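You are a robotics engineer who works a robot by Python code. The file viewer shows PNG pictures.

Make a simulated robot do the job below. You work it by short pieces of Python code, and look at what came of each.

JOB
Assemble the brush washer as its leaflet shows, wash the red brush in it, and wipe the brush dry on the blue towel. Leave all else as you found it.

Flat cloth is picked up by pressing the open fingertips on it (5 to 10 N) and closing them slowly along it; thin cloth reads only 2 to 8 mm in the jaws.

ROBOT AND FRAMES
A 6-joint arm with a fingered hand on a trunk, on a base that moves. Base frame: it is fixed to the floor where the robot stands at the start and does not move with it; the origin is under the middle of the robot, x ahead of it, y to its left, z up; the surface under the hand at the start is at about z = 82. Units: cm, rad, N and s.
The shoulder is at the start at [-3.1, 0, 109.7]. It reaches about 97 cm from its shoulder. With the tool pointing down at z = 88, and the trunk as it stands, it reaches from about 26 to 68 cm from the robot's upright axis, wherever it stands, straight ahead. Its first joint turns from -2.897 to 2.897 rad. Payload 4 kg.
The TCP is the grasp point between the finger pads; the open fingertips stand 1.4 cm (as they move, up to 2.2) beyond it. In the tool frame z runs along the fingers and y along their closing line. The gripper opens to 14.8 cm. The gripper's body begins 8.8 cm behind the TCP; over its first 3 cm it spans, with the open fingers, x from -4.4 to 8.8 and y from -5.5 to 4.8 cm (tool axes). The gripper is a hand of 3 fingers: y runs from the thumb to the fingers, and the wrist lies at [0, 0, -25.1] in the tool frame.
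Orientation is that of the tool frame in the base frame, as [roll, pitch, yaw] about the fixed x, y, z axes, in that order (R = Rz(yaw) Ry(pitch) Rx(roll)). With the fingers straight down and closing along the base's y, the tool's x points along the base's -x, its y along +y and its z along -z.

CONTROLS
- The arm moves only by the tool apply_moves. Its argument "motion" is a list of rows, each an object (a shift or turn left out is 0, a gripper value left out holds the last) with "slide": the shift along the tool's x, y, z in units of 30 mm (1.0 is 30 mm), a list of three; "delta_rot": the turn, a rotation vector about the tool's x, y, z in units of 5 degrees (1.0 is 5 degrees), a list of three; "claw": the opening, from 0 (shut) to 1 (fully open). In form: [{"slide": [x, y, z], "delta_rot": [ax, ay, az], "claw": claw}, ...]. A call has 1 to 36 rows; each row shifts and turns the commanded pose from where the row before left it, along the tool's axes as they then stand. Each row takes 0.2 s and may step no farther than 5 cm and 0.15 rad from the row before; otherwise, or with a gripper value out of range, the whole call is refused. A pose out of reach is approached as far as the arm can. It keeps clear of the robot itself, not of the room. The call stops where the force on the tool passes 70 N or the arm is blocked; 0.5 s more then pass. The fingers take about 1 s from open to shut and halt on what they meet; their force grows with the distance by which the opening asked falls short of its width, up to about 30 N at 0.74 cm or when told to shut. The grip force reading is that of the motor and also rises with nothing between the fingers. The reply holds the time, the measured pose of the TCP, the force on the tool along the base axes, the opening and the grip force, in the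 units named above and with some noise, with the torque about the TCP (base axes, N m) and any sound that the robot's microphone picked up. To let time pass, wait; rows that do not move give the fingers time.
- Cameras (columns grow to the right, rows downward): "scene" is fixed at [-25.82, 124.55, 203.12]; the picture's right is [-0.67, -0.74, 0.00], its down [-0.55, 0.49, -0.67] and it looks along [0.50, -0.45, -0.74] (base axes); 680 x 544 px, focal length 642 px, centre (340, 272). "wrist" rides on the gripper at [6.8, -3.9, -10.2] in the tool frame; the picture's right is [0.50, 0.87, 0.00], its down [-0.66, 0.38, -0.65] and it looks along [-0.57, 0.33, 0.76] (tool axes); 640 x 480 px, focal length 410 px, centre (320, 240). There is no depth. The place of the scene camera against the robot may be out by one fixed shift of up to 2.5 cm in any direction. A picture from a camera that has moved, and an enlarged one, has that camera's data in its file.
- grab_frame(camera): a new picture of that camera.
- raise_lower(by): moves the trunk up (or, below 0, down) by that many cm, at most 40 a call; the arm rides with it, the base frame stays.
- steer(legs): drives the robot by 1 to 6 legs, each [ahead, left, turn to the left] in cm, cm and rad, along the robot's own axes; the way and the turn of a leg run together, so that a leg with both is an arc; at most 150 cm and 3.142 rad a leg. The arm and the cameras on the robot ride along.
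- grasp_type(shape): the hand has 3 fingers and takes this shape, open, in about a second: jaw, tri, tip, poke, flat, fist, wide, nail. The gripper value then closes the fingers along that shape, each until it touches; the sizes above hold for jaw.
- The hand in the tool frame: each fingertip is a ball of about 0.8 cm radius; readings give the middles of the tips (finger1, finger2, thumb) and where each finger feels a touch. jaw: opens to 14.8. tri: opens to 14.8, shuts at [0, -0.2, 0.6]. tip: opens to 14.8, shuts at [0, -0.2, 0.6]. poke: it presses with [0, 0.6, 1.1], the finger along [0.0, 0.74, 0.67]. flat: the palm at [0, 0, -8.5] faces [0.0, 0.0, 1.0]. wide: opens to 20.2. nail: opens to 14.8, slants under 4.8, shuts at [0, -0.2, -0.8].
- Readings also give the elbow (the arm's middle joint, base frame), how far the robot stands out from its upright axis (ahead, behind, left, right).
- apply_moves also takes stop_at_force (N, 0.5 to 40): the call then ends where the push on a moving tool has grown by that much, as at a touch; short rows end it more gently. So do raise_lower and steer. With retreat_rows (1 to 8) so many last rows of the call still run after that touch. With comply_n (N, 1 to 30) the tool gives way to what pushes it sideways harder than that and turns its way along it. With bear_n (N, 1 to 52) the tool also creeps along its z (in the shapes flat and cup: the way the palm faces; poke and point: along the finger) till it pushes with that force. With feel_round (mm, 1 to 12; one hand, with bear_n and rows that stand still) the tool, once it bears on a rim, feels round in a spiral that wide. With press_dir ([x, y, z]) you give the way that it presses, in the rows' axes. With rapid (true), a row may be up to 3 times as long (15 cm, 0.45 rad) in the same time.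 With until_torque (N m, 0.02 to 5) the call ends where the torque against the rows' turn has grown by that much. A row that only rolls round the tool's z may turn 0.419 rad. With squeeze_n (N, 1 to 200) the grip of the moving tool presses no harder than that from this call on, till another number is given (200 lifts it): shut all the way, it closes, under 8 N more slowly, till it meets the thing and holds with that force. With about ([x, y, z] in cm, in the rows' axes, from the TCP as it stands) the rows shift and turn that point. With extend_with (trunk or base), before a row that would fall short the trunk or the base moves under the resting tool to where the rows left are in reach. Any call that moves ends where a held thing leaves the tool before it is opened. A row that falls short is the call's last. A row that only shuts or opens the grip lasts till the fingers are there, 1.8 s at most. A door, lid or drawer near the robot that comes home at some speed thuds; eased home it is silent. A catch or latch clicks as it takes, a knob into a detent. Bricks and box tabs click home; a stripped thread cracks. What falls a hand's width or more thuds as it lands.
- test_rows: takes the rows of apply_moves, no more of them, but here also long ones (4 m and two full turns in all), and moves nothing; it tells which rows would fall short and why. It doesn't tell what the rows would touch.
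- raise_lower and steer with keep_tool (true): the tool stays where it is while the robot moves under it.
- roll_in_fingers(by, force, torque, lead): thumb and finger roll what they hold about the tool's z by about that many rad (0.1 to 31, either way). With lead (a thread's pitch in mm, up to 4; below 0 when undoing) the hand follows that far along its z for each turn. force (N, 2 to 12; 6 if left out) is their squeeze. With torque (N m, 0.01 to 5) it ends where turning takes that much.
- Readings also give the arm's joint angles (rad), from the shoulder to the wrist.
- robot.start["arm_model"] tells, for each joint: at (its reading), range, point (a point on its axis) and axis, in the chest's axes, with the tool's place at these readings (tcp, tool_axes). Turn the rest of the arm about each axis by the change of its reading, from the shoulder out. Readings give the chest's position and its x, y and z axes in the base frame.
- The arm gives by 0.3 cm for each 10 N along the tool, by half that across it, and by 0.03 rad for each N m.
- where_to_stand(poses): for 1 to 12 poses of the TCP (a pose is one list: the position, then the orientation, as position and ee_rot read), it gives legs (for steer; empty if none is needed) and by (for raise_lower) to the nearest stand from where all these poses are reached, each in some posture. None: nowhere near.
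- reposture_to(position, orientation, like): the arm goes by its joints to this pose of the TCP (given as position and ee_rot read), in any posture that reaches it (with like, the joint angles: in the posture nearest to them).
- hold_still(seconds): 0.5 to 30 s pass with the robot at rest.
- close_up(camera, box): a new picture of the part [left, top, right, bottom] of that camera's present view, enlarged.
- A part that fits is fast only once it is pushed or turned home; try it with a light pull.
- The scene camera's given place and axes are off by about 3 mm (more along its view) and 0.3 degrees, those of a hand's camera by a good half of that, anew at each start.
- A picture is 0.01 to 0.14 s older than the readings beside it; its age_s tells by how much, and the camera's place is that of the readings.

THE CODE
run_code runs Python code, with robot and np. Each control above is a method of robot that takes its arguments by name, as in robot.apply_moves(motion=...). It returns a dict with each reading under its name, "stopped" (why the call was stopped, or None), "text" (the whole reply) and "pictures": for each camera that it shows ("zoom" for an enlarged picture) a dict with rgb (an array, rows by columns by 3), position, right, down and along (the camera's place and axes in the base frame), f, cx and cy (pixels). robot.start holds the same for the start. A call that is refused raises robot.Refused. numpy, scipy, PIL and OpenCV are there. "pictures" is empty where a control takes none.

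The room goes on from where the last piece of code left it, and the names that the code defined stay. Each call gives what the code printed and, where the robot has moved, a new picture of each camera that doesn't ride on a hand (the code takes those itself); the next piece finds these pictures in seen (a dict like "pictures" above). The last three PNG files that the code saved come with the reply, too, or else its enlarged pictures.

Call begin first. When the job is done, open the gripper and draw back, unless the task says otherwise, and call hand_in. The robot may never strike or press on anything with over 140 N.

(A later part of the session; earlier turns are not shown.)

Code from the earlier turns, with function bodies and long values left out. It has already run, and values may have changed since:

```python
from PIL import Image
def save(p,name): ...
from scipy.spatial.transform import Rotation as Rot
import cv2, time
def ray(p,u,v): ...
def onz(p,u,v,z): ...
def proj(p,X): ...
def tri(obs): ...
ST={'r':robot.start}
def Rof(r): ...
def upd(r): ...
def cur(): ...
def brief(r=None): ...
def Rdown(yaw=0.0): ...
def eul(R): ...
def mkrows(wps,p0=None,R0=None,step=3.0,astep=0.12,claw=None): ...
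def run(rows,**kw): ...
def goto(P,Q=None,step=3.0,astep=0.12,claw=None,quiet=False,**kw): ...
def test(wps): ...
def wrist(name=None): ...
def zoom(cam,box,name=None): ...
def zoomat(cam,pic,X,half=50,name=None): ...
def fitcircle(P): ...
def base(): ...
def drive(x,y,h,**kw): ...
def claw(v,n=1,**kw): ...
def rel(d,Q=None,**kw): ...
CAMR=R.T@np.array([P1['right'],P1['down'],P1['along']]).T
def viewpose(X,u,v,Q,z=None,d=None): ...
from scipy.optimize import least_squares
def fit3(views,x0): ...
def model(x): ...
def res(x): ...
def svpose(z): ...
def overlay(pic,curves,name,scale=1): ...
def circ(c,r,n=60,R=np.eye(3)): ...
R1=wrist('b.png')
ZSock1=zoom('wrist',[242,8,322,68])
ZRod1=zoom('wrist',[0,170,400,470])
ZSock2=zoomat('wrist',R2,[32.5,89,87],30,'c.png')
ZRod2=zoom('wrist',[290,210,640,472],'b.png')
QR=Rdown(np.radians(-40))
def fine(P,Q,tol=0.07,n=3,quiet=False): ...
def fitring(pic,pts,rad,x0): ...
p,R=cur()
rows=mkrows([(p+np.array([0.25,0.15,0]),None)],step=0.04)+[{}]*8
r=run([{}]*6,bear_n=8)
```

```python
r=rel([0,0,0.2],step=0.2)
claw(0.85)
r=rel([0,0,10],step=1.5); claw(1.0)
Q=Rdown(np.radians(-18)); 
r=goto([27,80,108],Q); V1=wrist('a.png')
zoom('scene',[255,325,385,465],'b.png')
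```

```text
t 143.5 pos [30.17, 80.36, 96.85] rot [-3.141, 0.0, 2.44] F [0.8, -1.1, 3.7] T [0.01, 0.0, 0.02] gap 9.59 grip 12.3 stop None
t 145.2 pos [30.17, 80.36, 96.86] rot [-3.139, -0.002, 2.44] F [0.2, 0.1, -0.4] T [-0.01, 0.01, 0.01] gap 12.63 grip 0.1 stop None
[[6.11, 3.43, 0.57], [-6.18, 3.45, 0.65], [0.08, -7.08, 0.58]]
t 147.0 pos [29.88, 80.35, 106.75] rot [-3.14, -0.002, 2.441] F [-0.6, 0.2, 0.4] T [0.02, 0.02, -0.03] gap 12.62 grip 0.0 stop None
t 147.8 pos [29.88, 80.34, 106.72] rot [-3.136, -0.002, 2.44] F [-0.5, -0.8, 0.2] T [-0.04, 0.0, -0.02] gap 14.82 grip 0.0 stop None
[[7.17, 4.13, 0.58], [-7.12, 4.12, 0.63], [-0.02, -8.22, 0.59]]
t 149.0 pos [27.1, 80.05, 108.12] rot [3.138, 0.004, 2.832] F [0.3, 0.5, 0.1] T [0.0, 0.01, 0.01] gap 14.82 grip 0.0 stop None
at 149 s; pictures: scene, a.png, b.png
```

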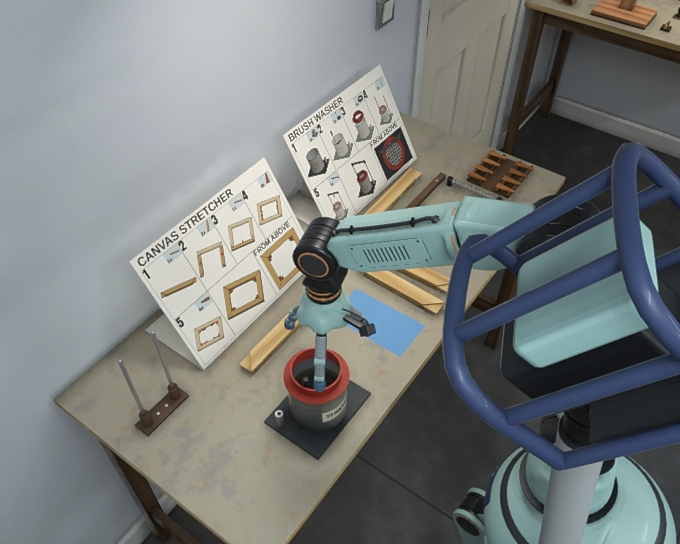

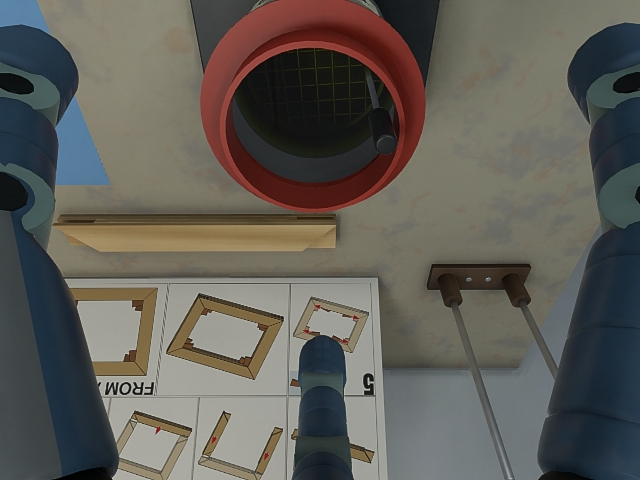

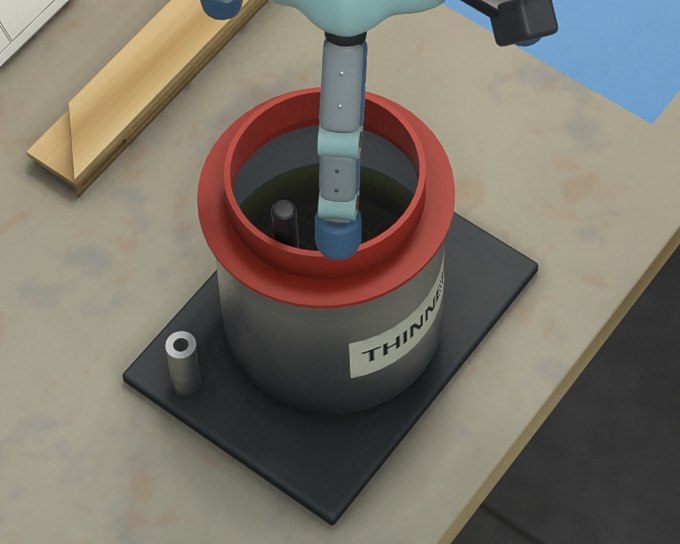

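```python
SL=np.array([32.09,88.76,86.55]); SR=np.array([35.38,73.92,86.55])
def find_socket(Z,X,show=None):
    g=Z['rgb'].astype(float).mean(2); u,v=proj(Z,X)
    depth=(np.array(X)-np.array(Z['position']))@np.array(Z['along']); s=Z['f']/depth
    best=None
    gb=cv2.GaussianBlur(g,(0,0),1.0)
    yy,xx=np.mgrid[:g.shape[0],:g.shape[1]]
    m=np.hypot(xx-u,yy-v)<1.0*s
    hi=np.percentile(gb[m],85)
    for fr in (0.75,0.65,0.85,0.55):
        bw=(gb>hi*fr).astype(np.uint8)
        cs,h=cv2.findContours(bw,cv2.RETR_CCOMP,cv2.CHAIN_APPROX_NONE)
        for i,c in enumerate(cs):
            if h[0][i][3]<0 or len(c)<30: continue
            e=cv2.fitEllipse(c); d=max(e[1])/s
            if 0.55<d<1.1 and np.hypot(e[0][0]-u,e[0][1]-v)<0.9*s and cv2.contourArea(c)>0.93*np.pi*e[1][0]*e[1][1]/4:
                return e[0],d
    return None,None
OBS=[]
def look_sock(X,tag):
    W=wrist(); Z=zoomat('wrist',W,X,40)
    uv,d=find_socket(Z,X); print(tag,uv,d,proj(Z,X))
    if uv is not None: OBS.append((tag,Z,uv,cur()))
    return Z
tiles=[]
for tag,X,yaw,z,uv in [('R',SR,45,104,(320,90)),('R',SR,100,104,(320,70)),('R',SR,80,106,(200,130)),('L',SL,-60,104,(320,90)),('L',SL,-120,104,(320,70)),('L',SL,-100,106,(440,130))]:
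    Q=Rdown(np.radians(yaw)); P=viewpose(X,*uv,Q,z=z); print(P)
    if tag=='L' and yaw==-60: goto([30,80,108],Rdown(0),quiet=True)
    goto(P,Q); upd(robot.hold_still(seconds=0.5)); tiles.append(cv2.resize(look_sock(X,tag)['rgb'],(320,240)))
Image.fromarray(np.vstack([np.hstack(tiles[:3]),np.hstack(tiles[3:])])).save('a.png')
```

```text
[ 34.72  71.28 104.  ]
t 151.5 pos [34.71, 71.25, 103.68] rot [3.137, -0.004, -2.359] F [-0.4, -0.6, -0.4] T [0.0, -0.03, -0.02] gap 14.82 grip 0.0 stop None
R (304.7104797363281, 211.51055908203125) 0.8575193321754665 [319.3 238.6]
[ 36.31  72.88 104.  ]
t 154.0 pos [36.37, 73.05, 104.1] rot [-3.139, -0.015, -1.451] F [0.1, 1.5, 0.0] T [-0.02, -0.03, -0.02] gap 14.82 grip 0.0 stop None
R (343.959228515625, 213.654052734375) 0.8800381938635091 [318.42 242.11]
[ 28.89  64.51 106.  ]
t 155.7 pos [28.7, 64.33, 105.96] rot [3.136, 0.004, -1.744] F [-0.6, 0.2, 0.8] T [-0.03, -0.05, -0.01] gap 14.82 grip 0.0 stop None
R (325.9432678222656, 210.9342498779297) 0.9212722787918723 [319.66 242.82]
[ 29.71  90.08 104.  ]
t 161.2 pos [29.72, 90.26, 103.82] rot [3.139, 0.001, 2.088] F [0.0, 0.5, -0.3] T [0.01, -0.01, 0.01] gap 14.82 grip 0.1 stop None
L (323.865966796875, 259.72613525390625) 0.8434790130215588 [319.48 242.91]
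[ 32.04  90.15 104.  ]
t 163.9 pos [31.93, 90.18, 104.25] rot [-3.132, -0.002, 1.046] F [0.1, -0.4, 0.3] T [-0.01, -0.02, 0.03] gap 14.82 grip 0.0 stop None
L (328.560546875, 240.2012176513672) 0.8810520494050021 [320.39 240.38]
[ 20.99  91.74 106.  ]
t 165.7 pos [21.23, 91.85, 105.85] rot [-3.141, 0.003, 1.398] F [-0.2, -0.2, 0.3] T [0.01, -0.01, 0.02] gap 14.82 grip 0.1 stop None
L (339.1109924316406, 256.0989685058594) 0.9159395980635081 [319.86 237.76]
at 166 s; pictures: scene, a.png
```

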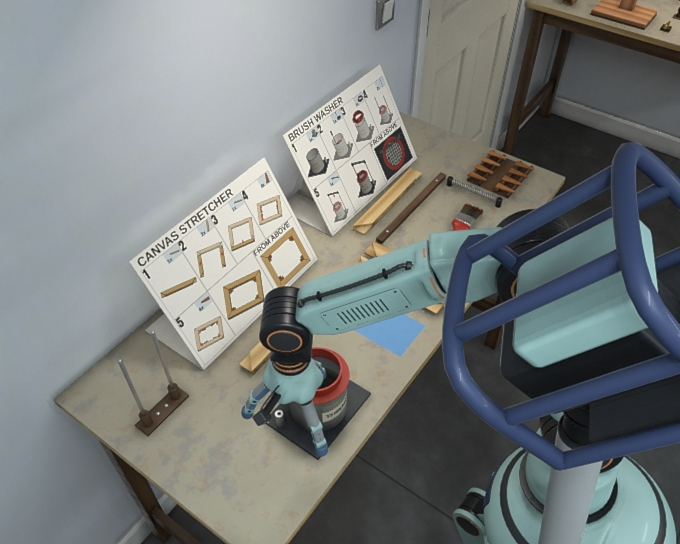

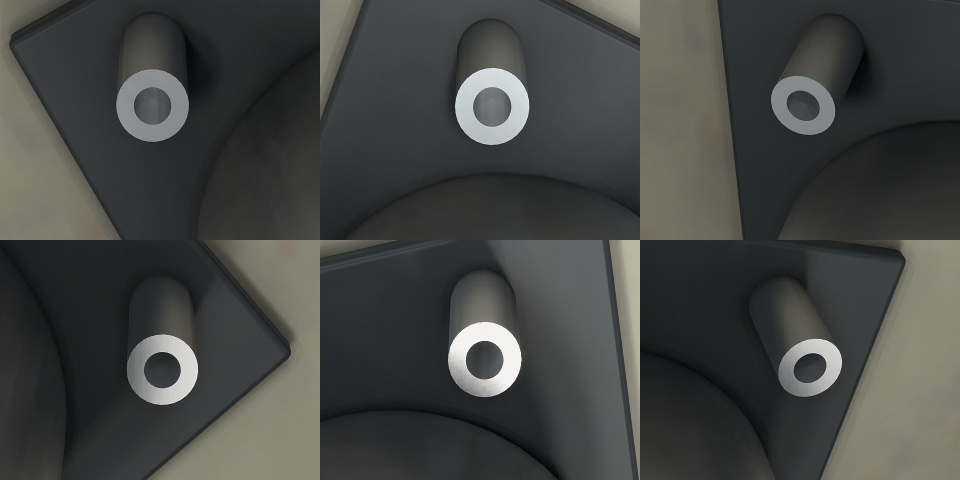

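```python
for t in 'RL':
    print(t,tri([(Z,*uv) for tag,Z,uv,_ in OBS if tag==t]))
for tag,Z,uv,(p,R) in OBS: print(R.T@(np.array(Z['position'])-p), R.T@np.array(Z['along']), Z['f'],Z['cx'],Z['cy'])
```

```text
R (array([35.39, 73.5 , 86.6 ]), [0.09, 0.04, 0.07])
L (array([32.17, 88.84, 87.03]), [0.06, 0.08, 0.07])
[  6.75  -3.85 -10.3 ] [-0.57  0.33  0.76] 2451.2 329.0 1125.2
[  6.78  -3.72 -10.14] [-0.57  0.33  0.76] 2451.2 317.0 1244.9
[  6.77  -3.8  -10.12] [-0.57  0.33  0.76] 2458.9 1064.0 900.0
[  6.71  -4.07 -10.24] [-0.56  0.33  0.76] 2451.2 323.0 1125.2
[  6.7   -4.05 -10.11] [-0.57  0.33  0.76] 2451.2 281.1 1238.9
[  6.56  -3.96 -10.22] [-0.57  0.33  0.76] 2458.9 -394.0 900.0
at 166 s; pictures: none, as the robot has not moved
```

```python
def camR(Z): return np.array([Z['right'],Z['down'],Z['along']]).T
extra=[('L',ZSock1,(323,247),None),('L',ZSock2,(293,208),None)]
def calib(mode,obs):
    def res(x):
        out=[]
        for tag,Z,uv,pr in obs:
            X=x[0:3] if tag=='L' else np.r_[x[3:5],x[2]]
            if mode=='cam': o=np.array(Z['position']); C=camR(Z)
            else: o=pr[0]+pr[1]@np.array([6.72,-3.9,-10.2]); C=pr[1]@CAMR
            o=o+C@x[5:8]; C=C@Rot.from_rotvec(x[8:11]).as_matrix()
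            q=C.T@(X-o); out+=[q[0]-q[2]*(uv[0]-Z['cx'])/Z['f'],q[1]-q[2]*(uv[1]-Z['cy'])/Z['f']]
        return np.r_[np.array(out)/0.03,x[5:8]/0.2,x[8:11]/0.003]
    s=least_squares(res,np.r_[SL,SR[:2],np.zeros(6)]); print(mode,s.x[:8],np.degrees(s.x[8:]),s.fun[:-6]*0.03); return s.x
xc=calib('cam',OBS); xt=calib('tcp',OBS); xc=calib('cam',OBS+extra)
```

```text
cam [32.21 88.8  86.83 35.39 73.44  0.18  0.   -0.01] [ 0.   -0.22 -0.4 ] [ 0.02 -0.06  0.01 -0.   -0.06  0.05  0.05  0.    0.04  0.06 -0.05 -0.05]
tcp [32.37 88.77 86.57 35.5  73.48  0.17 -0.1  -0.01] [-0.05 -0.3   0.1 ] [ 0.01  0.05  0.06 -0.05 -0.02  0.03 -0.01  0.02  0.04 -0.07 -0.06  0.02]
cam [32.16 88.74 86.88 35.43 73.5   0.15 -0.03 -0.05] [-0.19 -0.24 -0.51] [ 0.06 -0.03  0.   -0.02 -0.06  0.02  0.03 -0.05  0.05  0.08 -0.06 -0.05
 -0.02  0.03  0.01  0.02]
at 166 s; pictures: none, as the robot has not moved
```

```python
SL=np.array([32.2,88.78,86.8]); SR=np.array([35.42,73.48,86.8])
print('corner',onz(R1,543,172,82))
goto([24,80,114],Rdown(np.radians(-46)))
drive(-7,84,0.216)
QP=Rdown(np.radians(-46))
RL=np.array([50.25,109.4,100]); RR=np.array([52.15,101.7,100])
goto([41,110,108],QP,claw=0.5); upd(robot.hold_still(seconds=0.5))
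T1=wrist('a.png')
goto([42,101,108],Rdown(np.radians(10))); upd(robot.hold_still(seconds=0.5))
T2=wrist('b.png')
```

```text
corner [ 11.11 108.62  82.  ]
t 168.2 pos [23.89, 79.72, 114.08] rot [3.138, 0.0, 2.344] F [0.2, -0.2, -0.8] T [-0.01, 0.01, 0.02] gap 14.82 grip 0.1 stop None
t 170.9 pos [27.48, 101.44, 114.22] rot [-3.141, 0.004, 2.331] F [-0.4, 0.1, -0.4] T [-0.01, 0.01, -0.02] gap 14.82 grip 0.1 stop None
base [-6.84, 83.61, 0.215]
t 172.5 pos [40.9, 109.78, 108.07] rot [3.141, -0.001, 2.338] F [-0.1, 0.5, 1.1] T [0.0, -0.01, 0.0] gap 7.82 grip 3.9 stop None
t 175.1 pos [42.32, 101.26, 107.83] rot [3.138, 0.001, -2.962] F [0.4, 0.6, 0.3] T [0.0, 0.01, 0.01] gap 7.35 grip 0.0 stop None
at 176 s; pictures: scene, a.png, b.png
```

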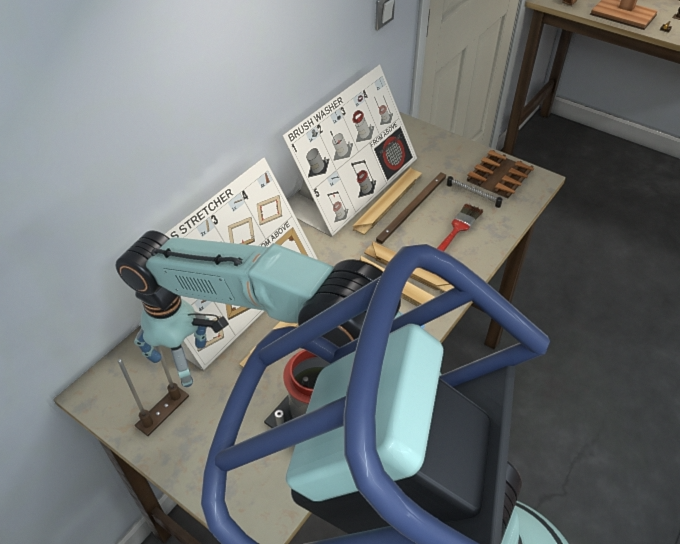

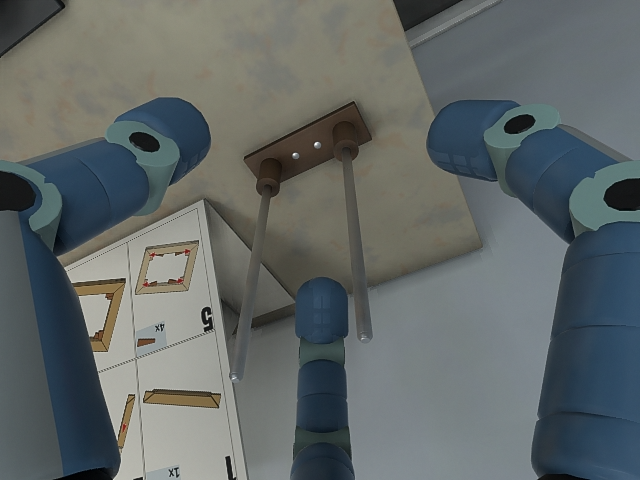

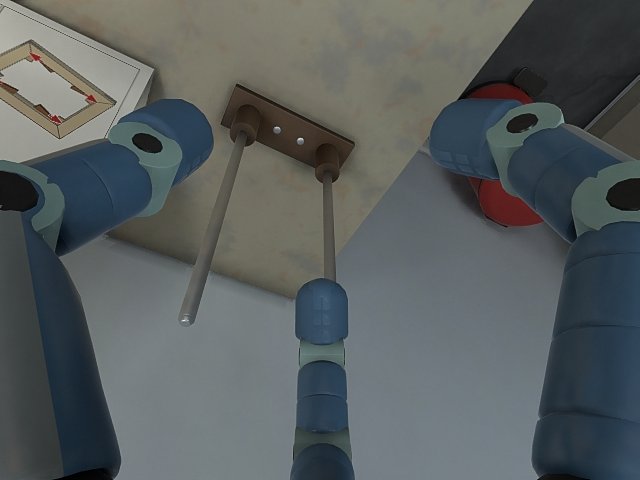

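```python
Lt=tri([(T1,365,337),(ZRod1,196,467),(ZRod2,429,417)]); Rt=tri([(T1,236,378),(T2,186,319),(ZRod2,269,465)])
Lb=tri([(T1,346,152),(T2,327,177),(ZRod1,296,177),(ZRod2,317,107)]); Rb=tri([(T1,267,189),(T2,242,135),(ZRod1,211,98),(ZRod2,211,163)])
print(Lt,Rt,Lb,Rb,sep='\n')
RL=Lt[0]*0.7+Lb[0]*0.3; RR=Rt[0]*0.7+Rb[0]*0.3
goto([44,104,110],Rdown(np.radians(-15)),claw=0.27)
test([([RL[0],RL[1],109],QP),([RL[0],RL[1],100],QP)])
goto([RL[0],RL[1],109],QP); print(ST['r']['joint angles'])
wrist('a.png')
```

```text
(array([ 50.27, 109.4 , 105.81]), [0.11, 0.07, 0.07])
(array([ 52.44, 101.49, 105.55]), [0.09, 0.05, 0.05])
(array([ 50.55, 109.47,  86.76]), [0.05, 0.18, 0.18, 0.06])
(array([ 52.24, 101.61,  86.69]), [0.07, 0.19, 0.13, 0.13])
t 176.9 pos [43.9, 103.94, 110.07] rot [-3.134, -0.001, 2.877] F [0.1, -0.4, -0.2] T [0.0, -0.01, -0.01] gap 3.97 grip 0.1 stop None
every row is in reach
fingertips at the last pose, as now bent (base frame): [[49.8, 112.0, 99.4], [52.9, 108.8, 99.4], [48.6, 107.7, 99.4]]
t 178.4 pos [50.24, 109.34, 109.02] rot [3.141, -0.002, 2.336] F [0.4, -0.2, 0.0] T [0.0, 0.01, 0.0] gap 4.02 grip 0.0 stop None
[-0.218, 0.705, 0.0, 0.742, -0.031, 1.543, -0.337]
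at 178 s; pictures: scene, a.png
```

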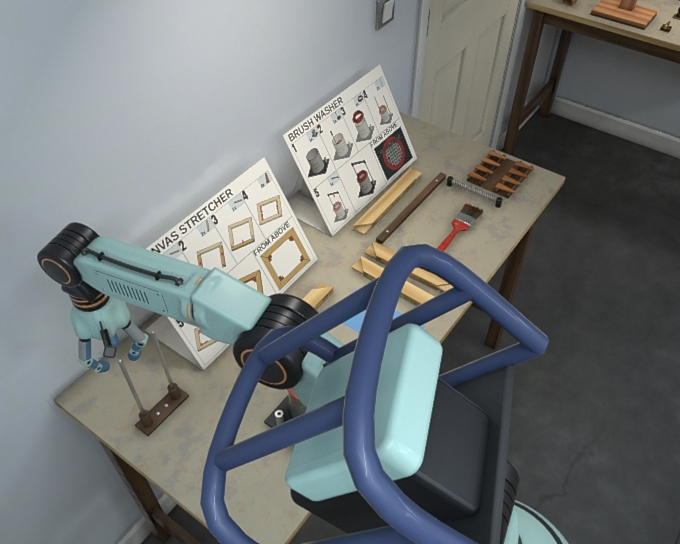

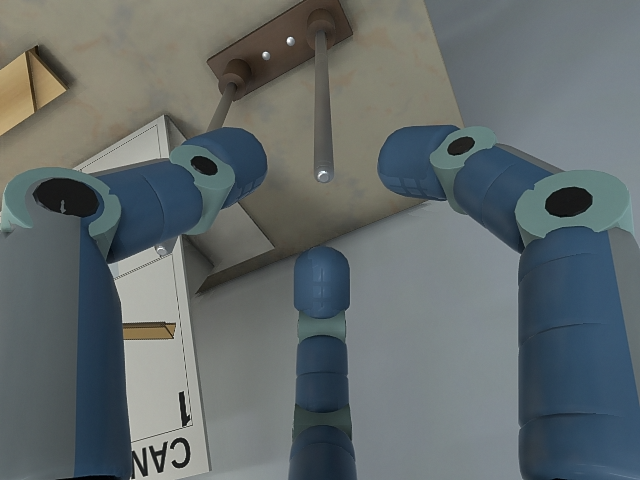

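```python
goto([RL[0],RL[1],100.3],QP,step=1.2,stop_at_force=4)
claw(0.14)
G1=wrist('a.png'); zoom('wrist',[240,150,400,270],'b.png'); zoom('scene',[70,320,210,445],'c.png')
p,R=cur(); print(proj(G1,[p+R@np.array([0,0,z]) for z in (-5.5,0.55,13.5)]))
```

```text
t 182.3 pos [50.56, 109.56, 100.17] rot [3.139, -0.003, 2.34] F [-0.8, 0.9, -0.3] T [-0.03, 0.01, 0.0] gap 4.02 grip 0.1 stop None
t 183.6 pos [50.55, 109.55, 100.19] rot [3.139, -0.003, 2.34] F [-0.1, -0.6, 1.0] T [-0.02, 0.02, -0.01] gap 1.86 grip 0.1 stop None
[[1.19, 0.65, 0.46], [-1.32, 0.8, 0.47], [-0.04, -1.57, 0.49]]
[[324.31 375.98]
 [323.23 208.07]
 [322.36  71.75]]
at 184 s; pictures: scene, a.png, b.png, c.png
```

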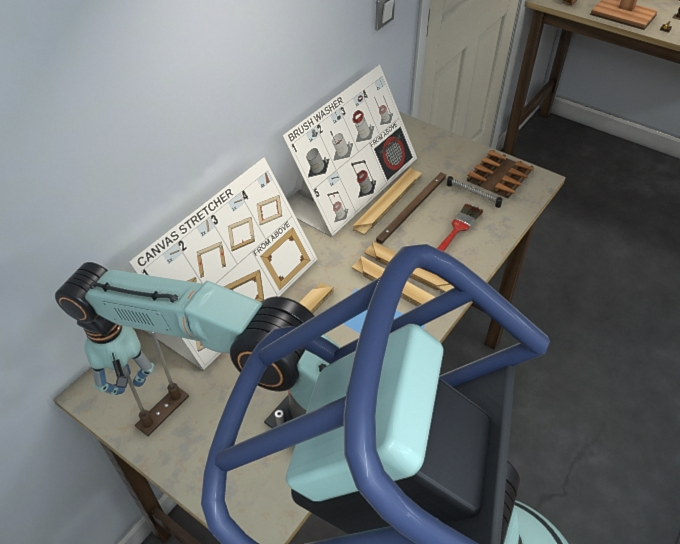

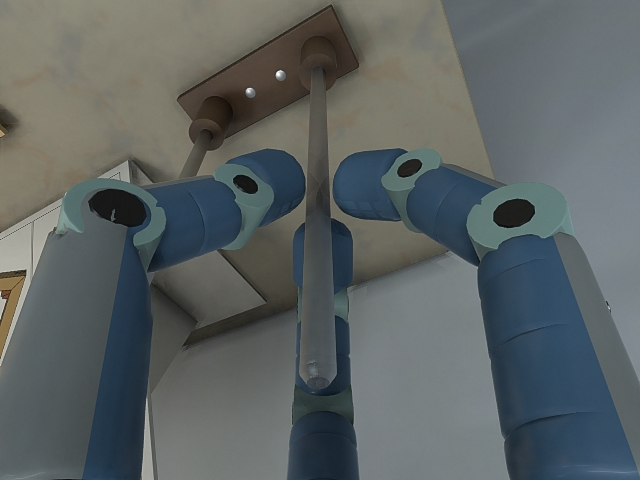

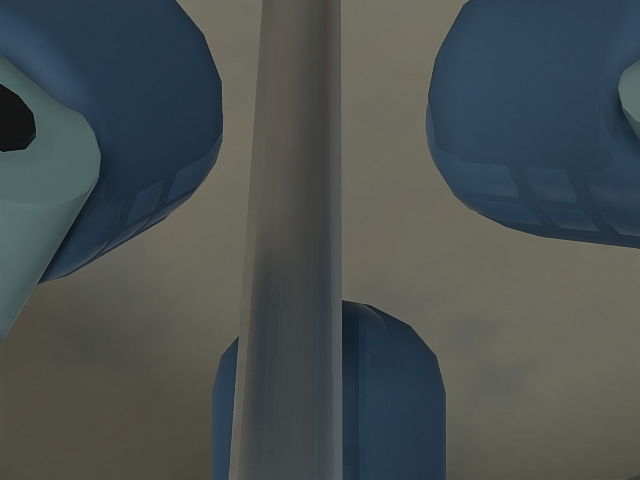

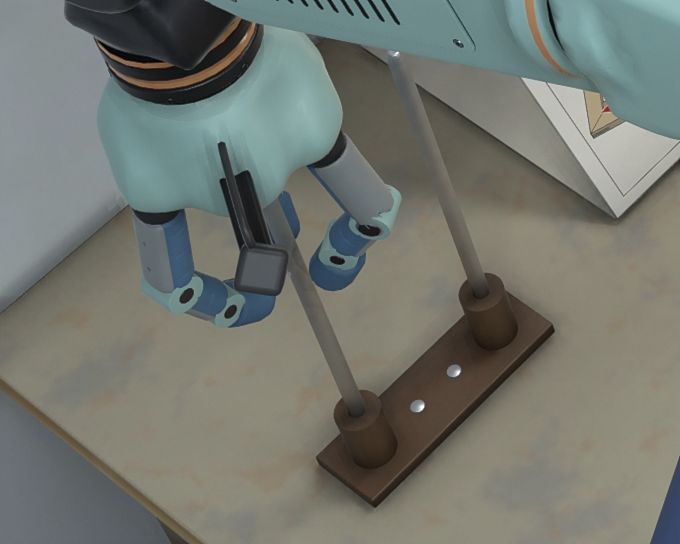

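```python
def nudge(d,settle=2,quiet=False,**kw):
    p,R=cur(); d=np.array(d,float)
    r=run(mkrows([(p+d,None)],step=0.3)+[{}]*settle,**kw)
    if not quiet: brief(r)
    return r
nudge(-0.18*np.array([np.cos(np.radians(74)),np.sin(np.radians(74)),0]))
zoom('wrist',[240,150,400,270],'a.png')
r=claw(0.0,squeeze_n=22); r=upd(robot.hold_still(seconds=0.6)); print(r['text'])
wrist('b.png')
```

```text
t 184.6 pos [50.57, 109.35, 100.11] rot [3.139, -0.003, 2.34] F [0.1, -1.2, -0.1] T [-0.05, -0.01, 0.0] gap 2.07 grip 0.1 stop None
t 186.0 pos [50.61, 109.36, 100.26] rot [3.139, -0.003, 2.34] F [0.2, 0.0, -0.7] T [0.03, 0.03, -0.02] gap 0.33 grip 15.5 stop None
[[0.65, 0.41, 0.56], [-0.92, 0.42, 0.6], [0.02, -0.79, 0.51]]
time_s: 186.6
position: [50.61, 109.36, 100.28]
ee_rot: [3.139, -0.003, 2.34]
contact_force: [0.1, -0.9, -0.4]
mean force: [0.53, -0.17, 0.08]
torque: [0.02, -0.03, -0.01]
finger_gap: 0.38
grip_force: 15.6
shape: jaw
fingertips: [[0.65, 0.41, 0.56], [-0.92, 0.42, 0.6], [0.02, -0.79, 0.51]]
touch: [[0.29, 0.22, 0.49], [-0.42, 0.22, 0.56], [0.0, -0.33, 0.49]]
joint angles: [-0.211, 0.733, 0.0, 0.944, -0.031, 1.311, -0.339]
elbow: [19.24, 94.93, 130.2]
trunk travel left (down, up): [-24.9, 6.8]
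robot x, y, heading: [-6.84, 83.63, 0.215]
stands out: [66.6, 29.3, 36.7, 26.0]
chest position: [-12.43, 82.38, 110.11]
chest axes: [[0.9658, 0.2076, -0.1551], [-0.2101, 0.9777, 0.0], [0.1516, 0.0326, 0.9879]]
at 187 s; pictures: scene, a.png, b.png
```

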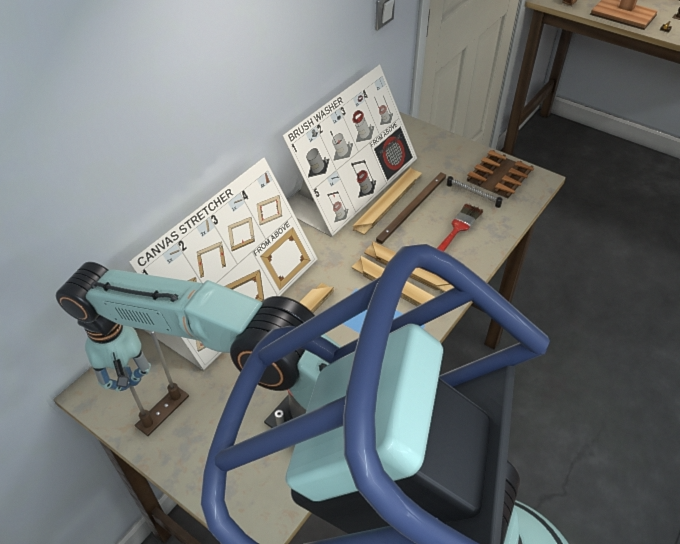

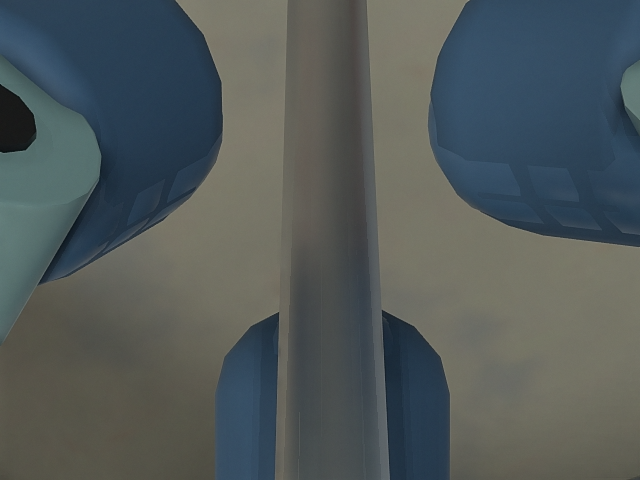

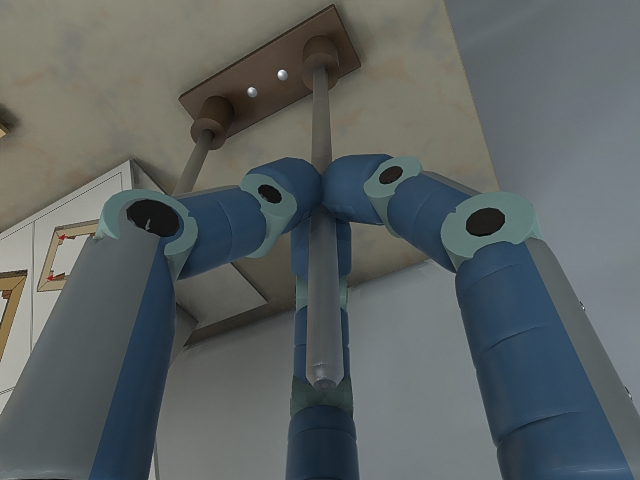

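```python
r=rel([0,0,2],step=0.3,stop_at_force=6)
if not r['stopped']: r=rel([0,0,4.5],step=0.4,stop_at_force=6)
upd(robot.hold_still(seconds=1)); print(ST['r']['text'])
H1=wrist('a.png'); HZ1=zoom('wrist',[270,20,376,100],'b.png'); HS1=zoom('scene',[70,300,220,445],'c.png')
```

```text
t 188.5 pos [50.57, 109.31, 102.29] rot [3.139, -0.003, 2.34] F [0.8, -0.2, -1.1] T [0.0, -0.02, -0.01] gap 0.42 grip 21.3 stop None
t 191.4 pos [50.5, 109.47, 106.6] rot [3.139, -0.003, 2.34] F [0.6, 0.6, -1.5] T [-0.01, 0.0, 0.0] gap 0.42 grip 22.7 stop None
time_s: 192.4
position: [50.49, 109.47, 106.58]
ee_rot: [3.139, -0.003, 2.34]
contact_force: [-0.4, 0.5, -1.7]
mean force: [-0.09, -0.04, -0.99]
torque: [0.02, -0.04, -0.01]
finger_gap: 0.42
grip_force: 22.1
shape: jaw
fingertips: [[0.68, 0.4, 0.5], [-0.91, 0.44, 0.53], [0.02, -0.79, 0.51]]
touch: [[0.36, 0.28, 0.46], [-0.42, 0.21, 0.5], [0.0, -0.29, 0.45]]
joint angles: [-0.215, 0.714, 0.0, 0.796, -0.031, 1.48, -0.34]
elbow: [18.77, 95.14, 131.12]
trunk travel left (down, up): [-24.9, 6.8]
robot x, y, heading: [-6.84, 83.63, 0.215]
stands out: [66.5, 29.3, 36.7, 26.0]
chest position: [-12.43, 82.38, 110.11]
chest axes: [[0.9658, 0.2076, -0.155], [-0.2101, 0.9777, 0.0], [0.1516, 0.0326, 0.9879]]
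at 192 s; pictures: scene, a.png, b.png, c.png
```

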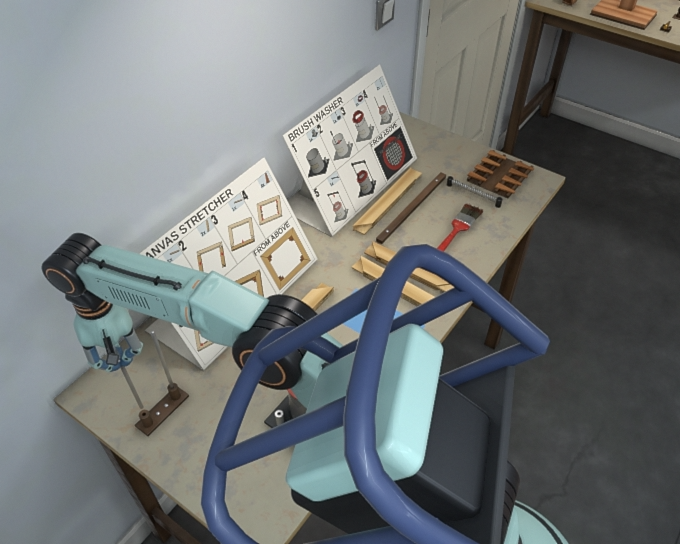

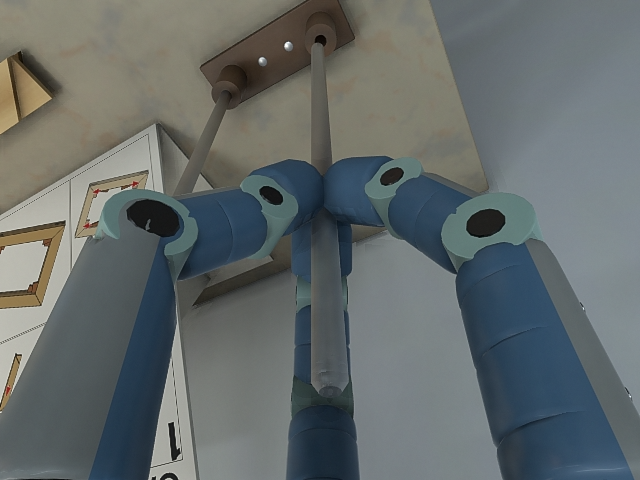

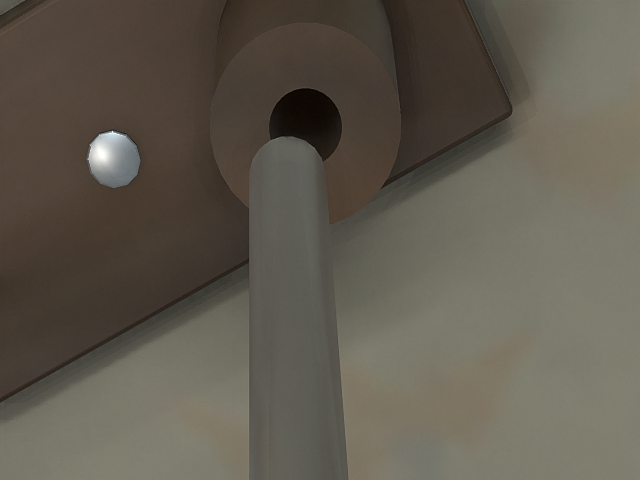

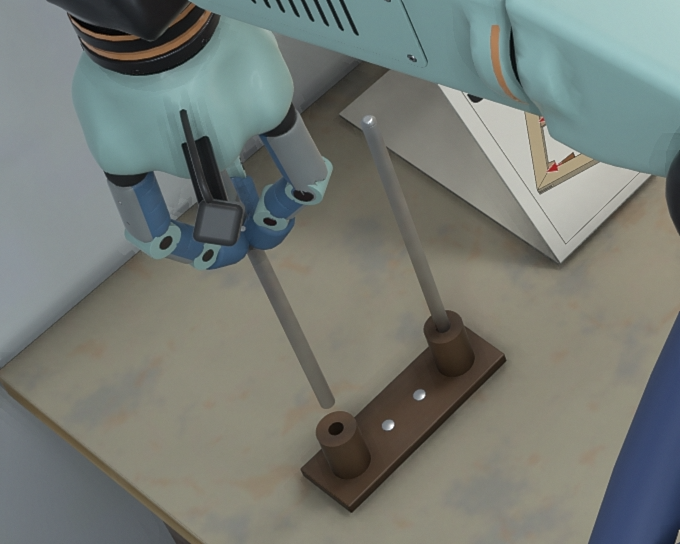

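```python
goto([42,106,109],QP,step=1.5)
goto([33,104,120],QP,step=2)
drive(-10,64,0.216)
QL=Rdown(np.radians(-120))
goto([SL[0],SL[1]+1,120],QL,step=2,astep=0.08)
goto([SL[0],SL[1]+0.3,106],QL,step=1.5)
upd(robot.hold_still(seconds=1)); brief()
H2=wrist('a.png'); HZ2=zoom('wrist',[270,10,376,90],'b.png'); HS2=zoom('scene',[240,335,330,435],'c.png')
```

```text
t 194.2 pos [41.98, 106.02, 109.18] rot [3.137, -0.003, 2.34] F [0.7, -0.1, -0.2] T [-0.02, 0.02, 0.0] gap 0.43 grip 22.3 stop None
t 196.3 pos [32.87, 103.94, 119.84] rot [-3.139, -0.001, 2.34] F [-0.4, 0.2, -1.0] T [-0.01, -0.02, -0.01] gap 0.43 grip 22.5 stop None
t 199.1 pos [29.58, 84.28, 119.78] rot [-3.141, 0.01, 2.339] F [-0.8, 0.1, -0.7] T [0.02, -0.01, 0.0] gap 0.42 grip 22.2 stop None
base [-9.73, 63.88, 0.207]
t 203.0 pos [32.32, 89.64, 119.95] rot [-3.139, 0.001, 1.048] F [0.5, 0.0, -0.9] T [0.04, 0.0, 0.04] gap 0.38 grip 21.6 stop None
t 205.5 pos [32.14, 89.25, 105.81] rot [-3.139, 0.002, 1.052] F [0.1, -0.3, -1.1] T [0.02, -0.01, -0.02] gap 0.38 grip 21.7 stop None
t 206.5 pos [32.14, 89.26, 105.84] rot [-3.139, 0.0, 1.052] F [0.6, -0.3, -1.3] T [-0.01, 0.01, 0.0] gap 0.38 grip 22.2 stop None
at 207 s; pictures: scene, a.png, b.png, c.png
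```

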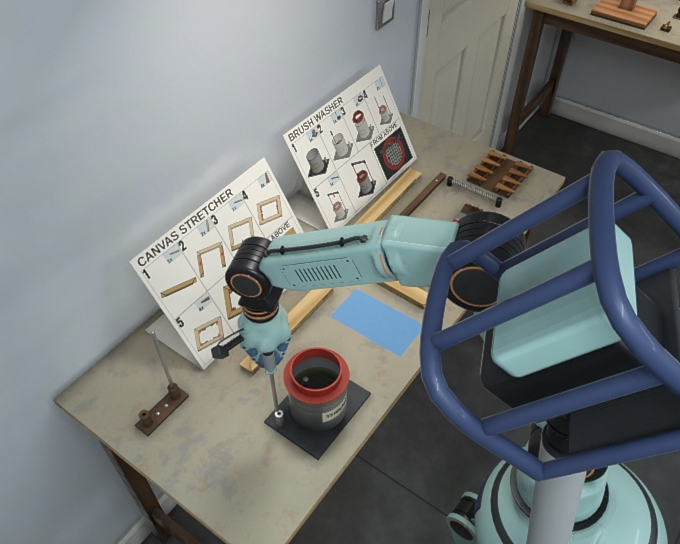

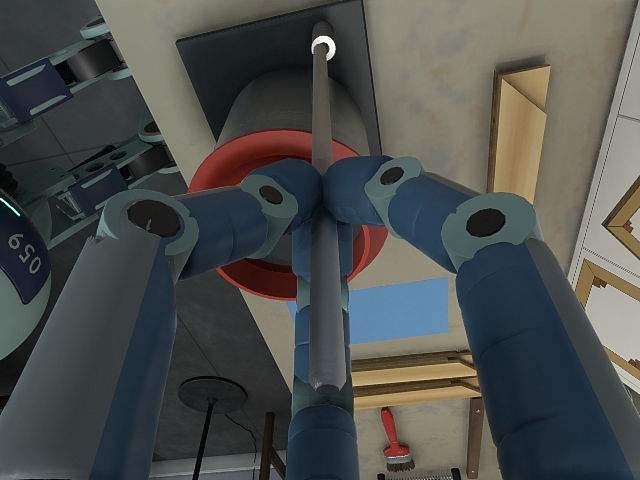

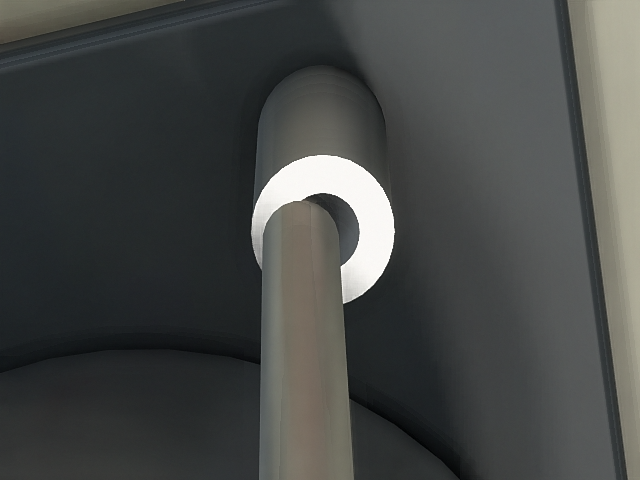

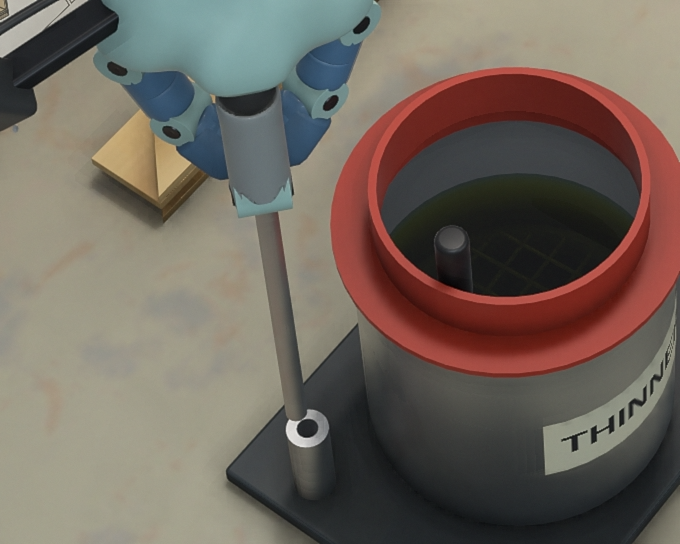

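```python
def reldelta(views,X):
    # views: (pic, uv_target, uv_tip): returns tip - target
    A=[];b=[]
    for pic,ut,up in views:
        J=np.array([(proj(pic,X+e*0.1)-proj(pic,X))/0.1 for e in np.eye(3)]).T
        s=np.linalg.norm(J[0]); A.append(J/s); b.append((np.array(up,float)-np.array(ut,float))/s)
    A=np.vstack(A);b=np.concatenate(b); d=np.linalg.lstsq(A,b,rcond=None)[0]; return d,A@d-b
d,res_=reldelta([(HZ2,(323,230),(301,238)),(HS2,(308,428),(297,413))],SL); print(d,res_)
p,R=cur(); print('tip in tool',R.T@(SL+d-p), 'tip-p',SL+d-p)
print(tri([(HZ2,323,230),(HS2,308,428)]),onz(HZ2,323,230,86.8))
```

```text
[-0.26  0.52  2.07] [ 0.   -0.03  0.02 -0.02]
tip in tool [-0.06 -0.15 16.97] tip-p [ -0.2    0.04 -16.97]
(array([32.24, 88.95, 86.46]), [0.32, 0.32]) [32.23 88.71 86.8 ]
at 207 s; pictures: none, as the robot has not moved
```

```python
nudge([0.26,-0.52,-1.55],settle=3)
HZ3=zoom('wrist',[270,10,376,90],'a.png'); HS3=zoom('scene',[255,392,305,432],'b.png')
```

```text
t 208.8 pos [32.53, 88.7, 104.35] rot [-3.139, 0.0, 1.052] F [-0.2, -1.1, -0.4] T [0.01, -0.01, 0.04] gap 0.38 grip 21.6 stop None
at 209 s; pictures: scene, a.png, b.png
```

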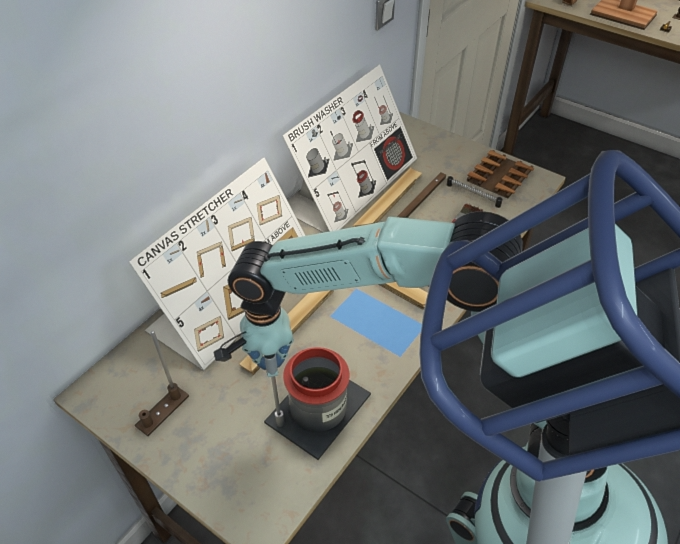

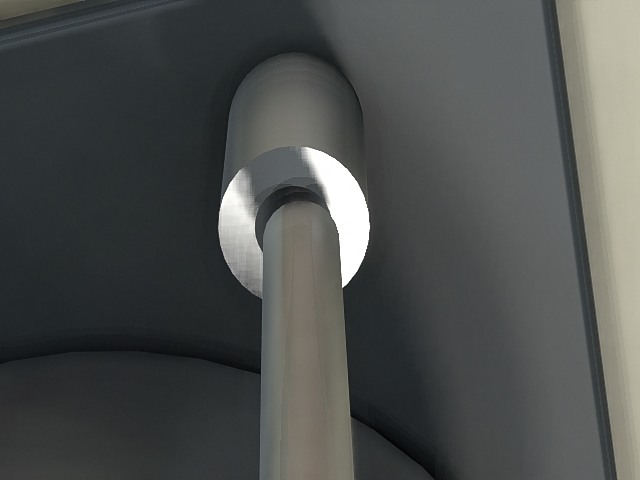

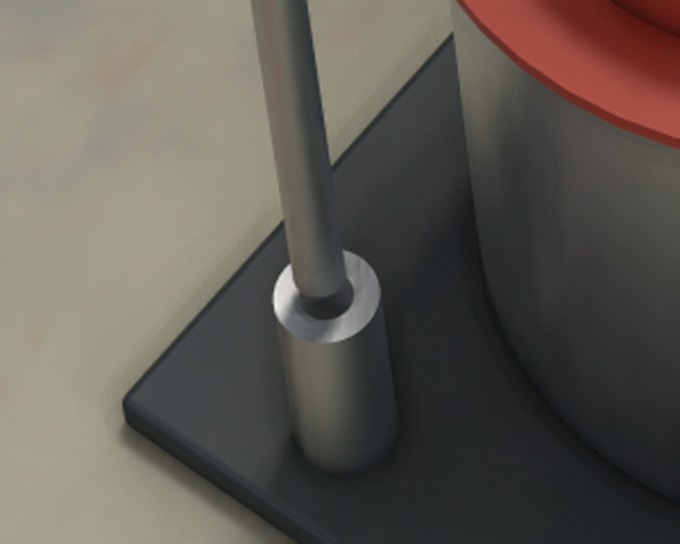

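```python
d,res_=reldelta([(HZ3,(294.5,224),(301,238)),(HS3,(327,296),(319,275))],SL); print(d,res_)
nudge([-d[0],-d[1],-0.2],settle=2)
zoom('wrist',[270,10,376,90],'a.png')
r=rel([0,0,-1.6],step=0.1,stop_at_force=3)
zoom('wrist',[270,10,376,90],'b.png'); zoom('scene',[255,392,305,432],'c.png')
```

```text
[0.07 0.03 0.57] [ 0.   -0.01  0.01 -0.01]
t 209.9 pos [32.5, 88.66, 104.22] rot [-3.139, 0.0, 1.052] F [0.8, 0.6, -0.8] T [-0.03, -0.03, 0.01] gap 0.44 grip 21.7 stop None
t 213.6 pos [32.29, 88.62, 102.71] rot [-3.139, 0.0, 1.052] F [0.0, -0.3, -1.2] T [-0.01, 0.0, -0.01] gap 0.42 grip 22.2 stop None
at 214 s; pictures: scene, a.png, b.png, c.png
```

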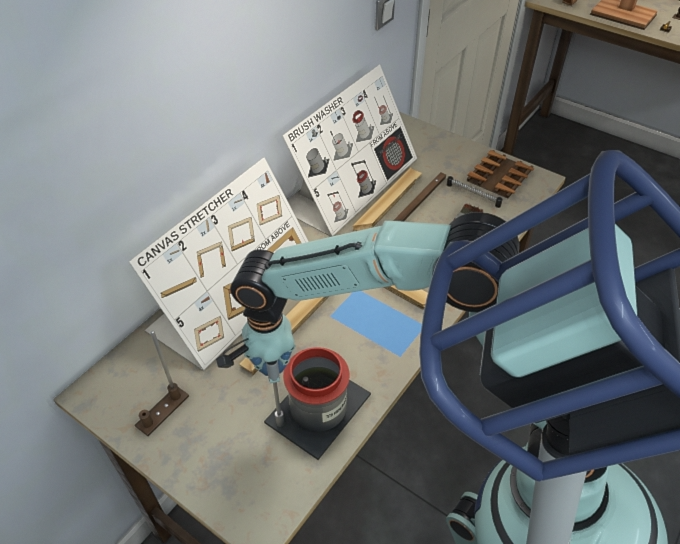

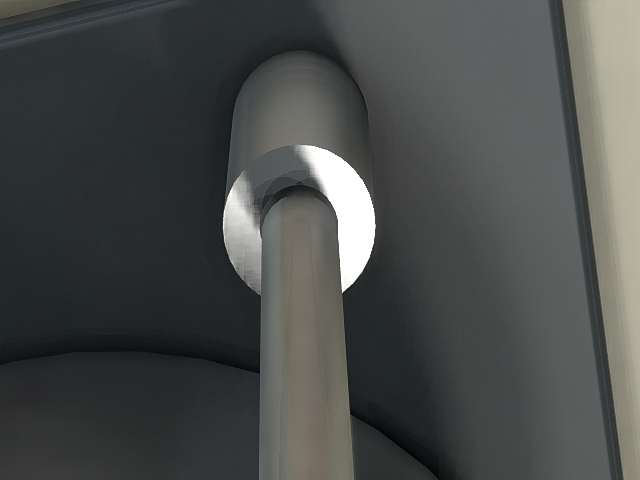

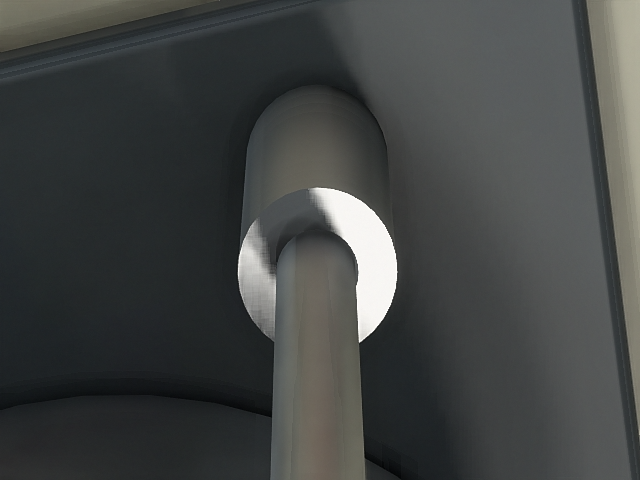

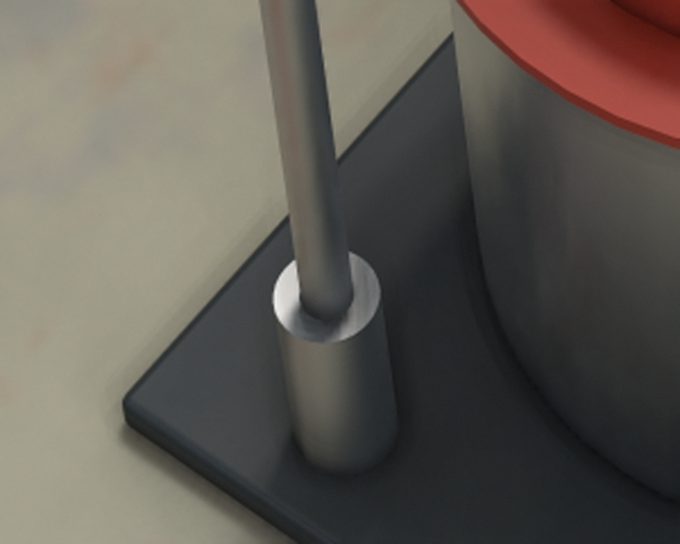

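```python
r=rel([0,0,-3.3],step=0.15,stop_at_force=5)
r=run([{}]*8,bear_n=8); brief(); print(r['mean force'])
wrist('a.png'); zoom('scene',[240,335,330,435],'b.png')
```

```text
t 218.1 pos [32.23, 88.74, 100.15] rot [-3.139, 0.0, 1.052] F [0.1, -0.4, 1.0] T [-0.02, -0.02, 0.01] gap 0.4 grip 21.9 stop stopped in row 20: the force on the tool changed by as much as was asked; the commanded pose now lies on the row's line, as far along as the tool got
t 220.2 pos [32.23, 88.75, 100.1] rot [-3.138, -0.002, 1.05] F [0.1, 0.5, 6.5] T [0.0, 0.02, 0.01] gap 0.4 grip 21.8 stop None
[0.08, 0.18, 6.16]
at 220 s; pictures: scene, a.png, b.png
```

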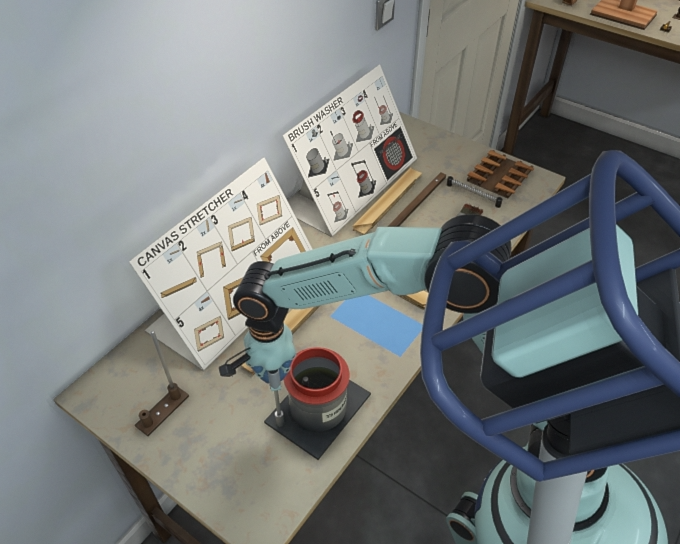

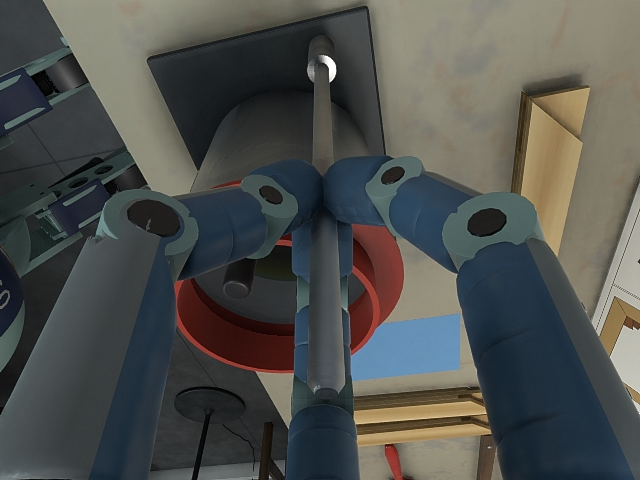

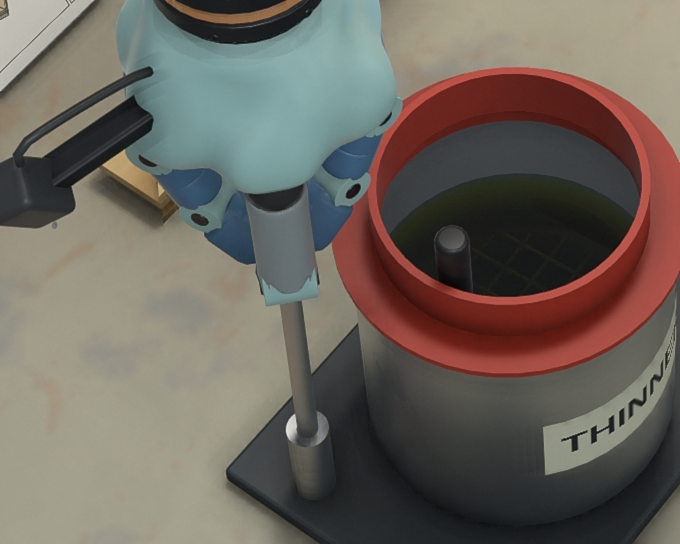

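```python
r=run([{}]*8,bear_n=15); brief(); print(r['mean force'])
r=run([{}]*6,bear_n=1.5); brief()
claw(0.1); claw(0.25)
r=rel([0,0,11],step=1.0,stop_at_force=4)
wrist('a.png'); zoom('scene',[230,300,380,460],'b.png')
```

```text
t 222.3 pos [32.31, 88.69, 99.96] rot [-3.14, -0.003, 1.05] F [0.0, 0.3, 13.5] T [0.04, -0.04, 0.01] gap 0.47 grip 22.3 stop None
[0.05, 0.02, 13.0]
t 224.0 pos [32.29, 88.77, 100.02] rot [-3.138, 0.0, 1.05] F [-0.3, 0.5, 0.8] T [0.0, 0.02, 0.01] gap 0.44 grip 21.8 stop None
t 225.2 pos [32.26, 88.5, 99.9] rot [-3.137, 0.003, 1.051] F [-0.6, 0.3, -0.1] T [0.01, 0.01, 0.02] gap 1.5 grip 0.0 stop None
[[1.23, 0.83, 0.51], [-1.26, 0.69, 0.6], [-0.04, -1.52, 0.48]]
t 226.0 pos [32.26, 88.5, 99.9] rot [-3.137, 0.001, 1.051] F [0.0, 0.2, -1.0] T [0.01, 0.01, -0.01] gap 3.9 grip 0.0 stop None
[[2.31, 1.31, 0.64], [-2.33, 1.32, 0.63], [-0.05, -2.76, 0.5]]
t 230.8 pos [32.31, 88.57, 110.96] rot [-3.137, 0.001, 1.051] F [0.1, -0.4, 0.0] T [-0.03, -0.02, -0.01] gap 3.88 grip 0.1 stop None
at 231 s; pictures: scene, a.png, b.png
```

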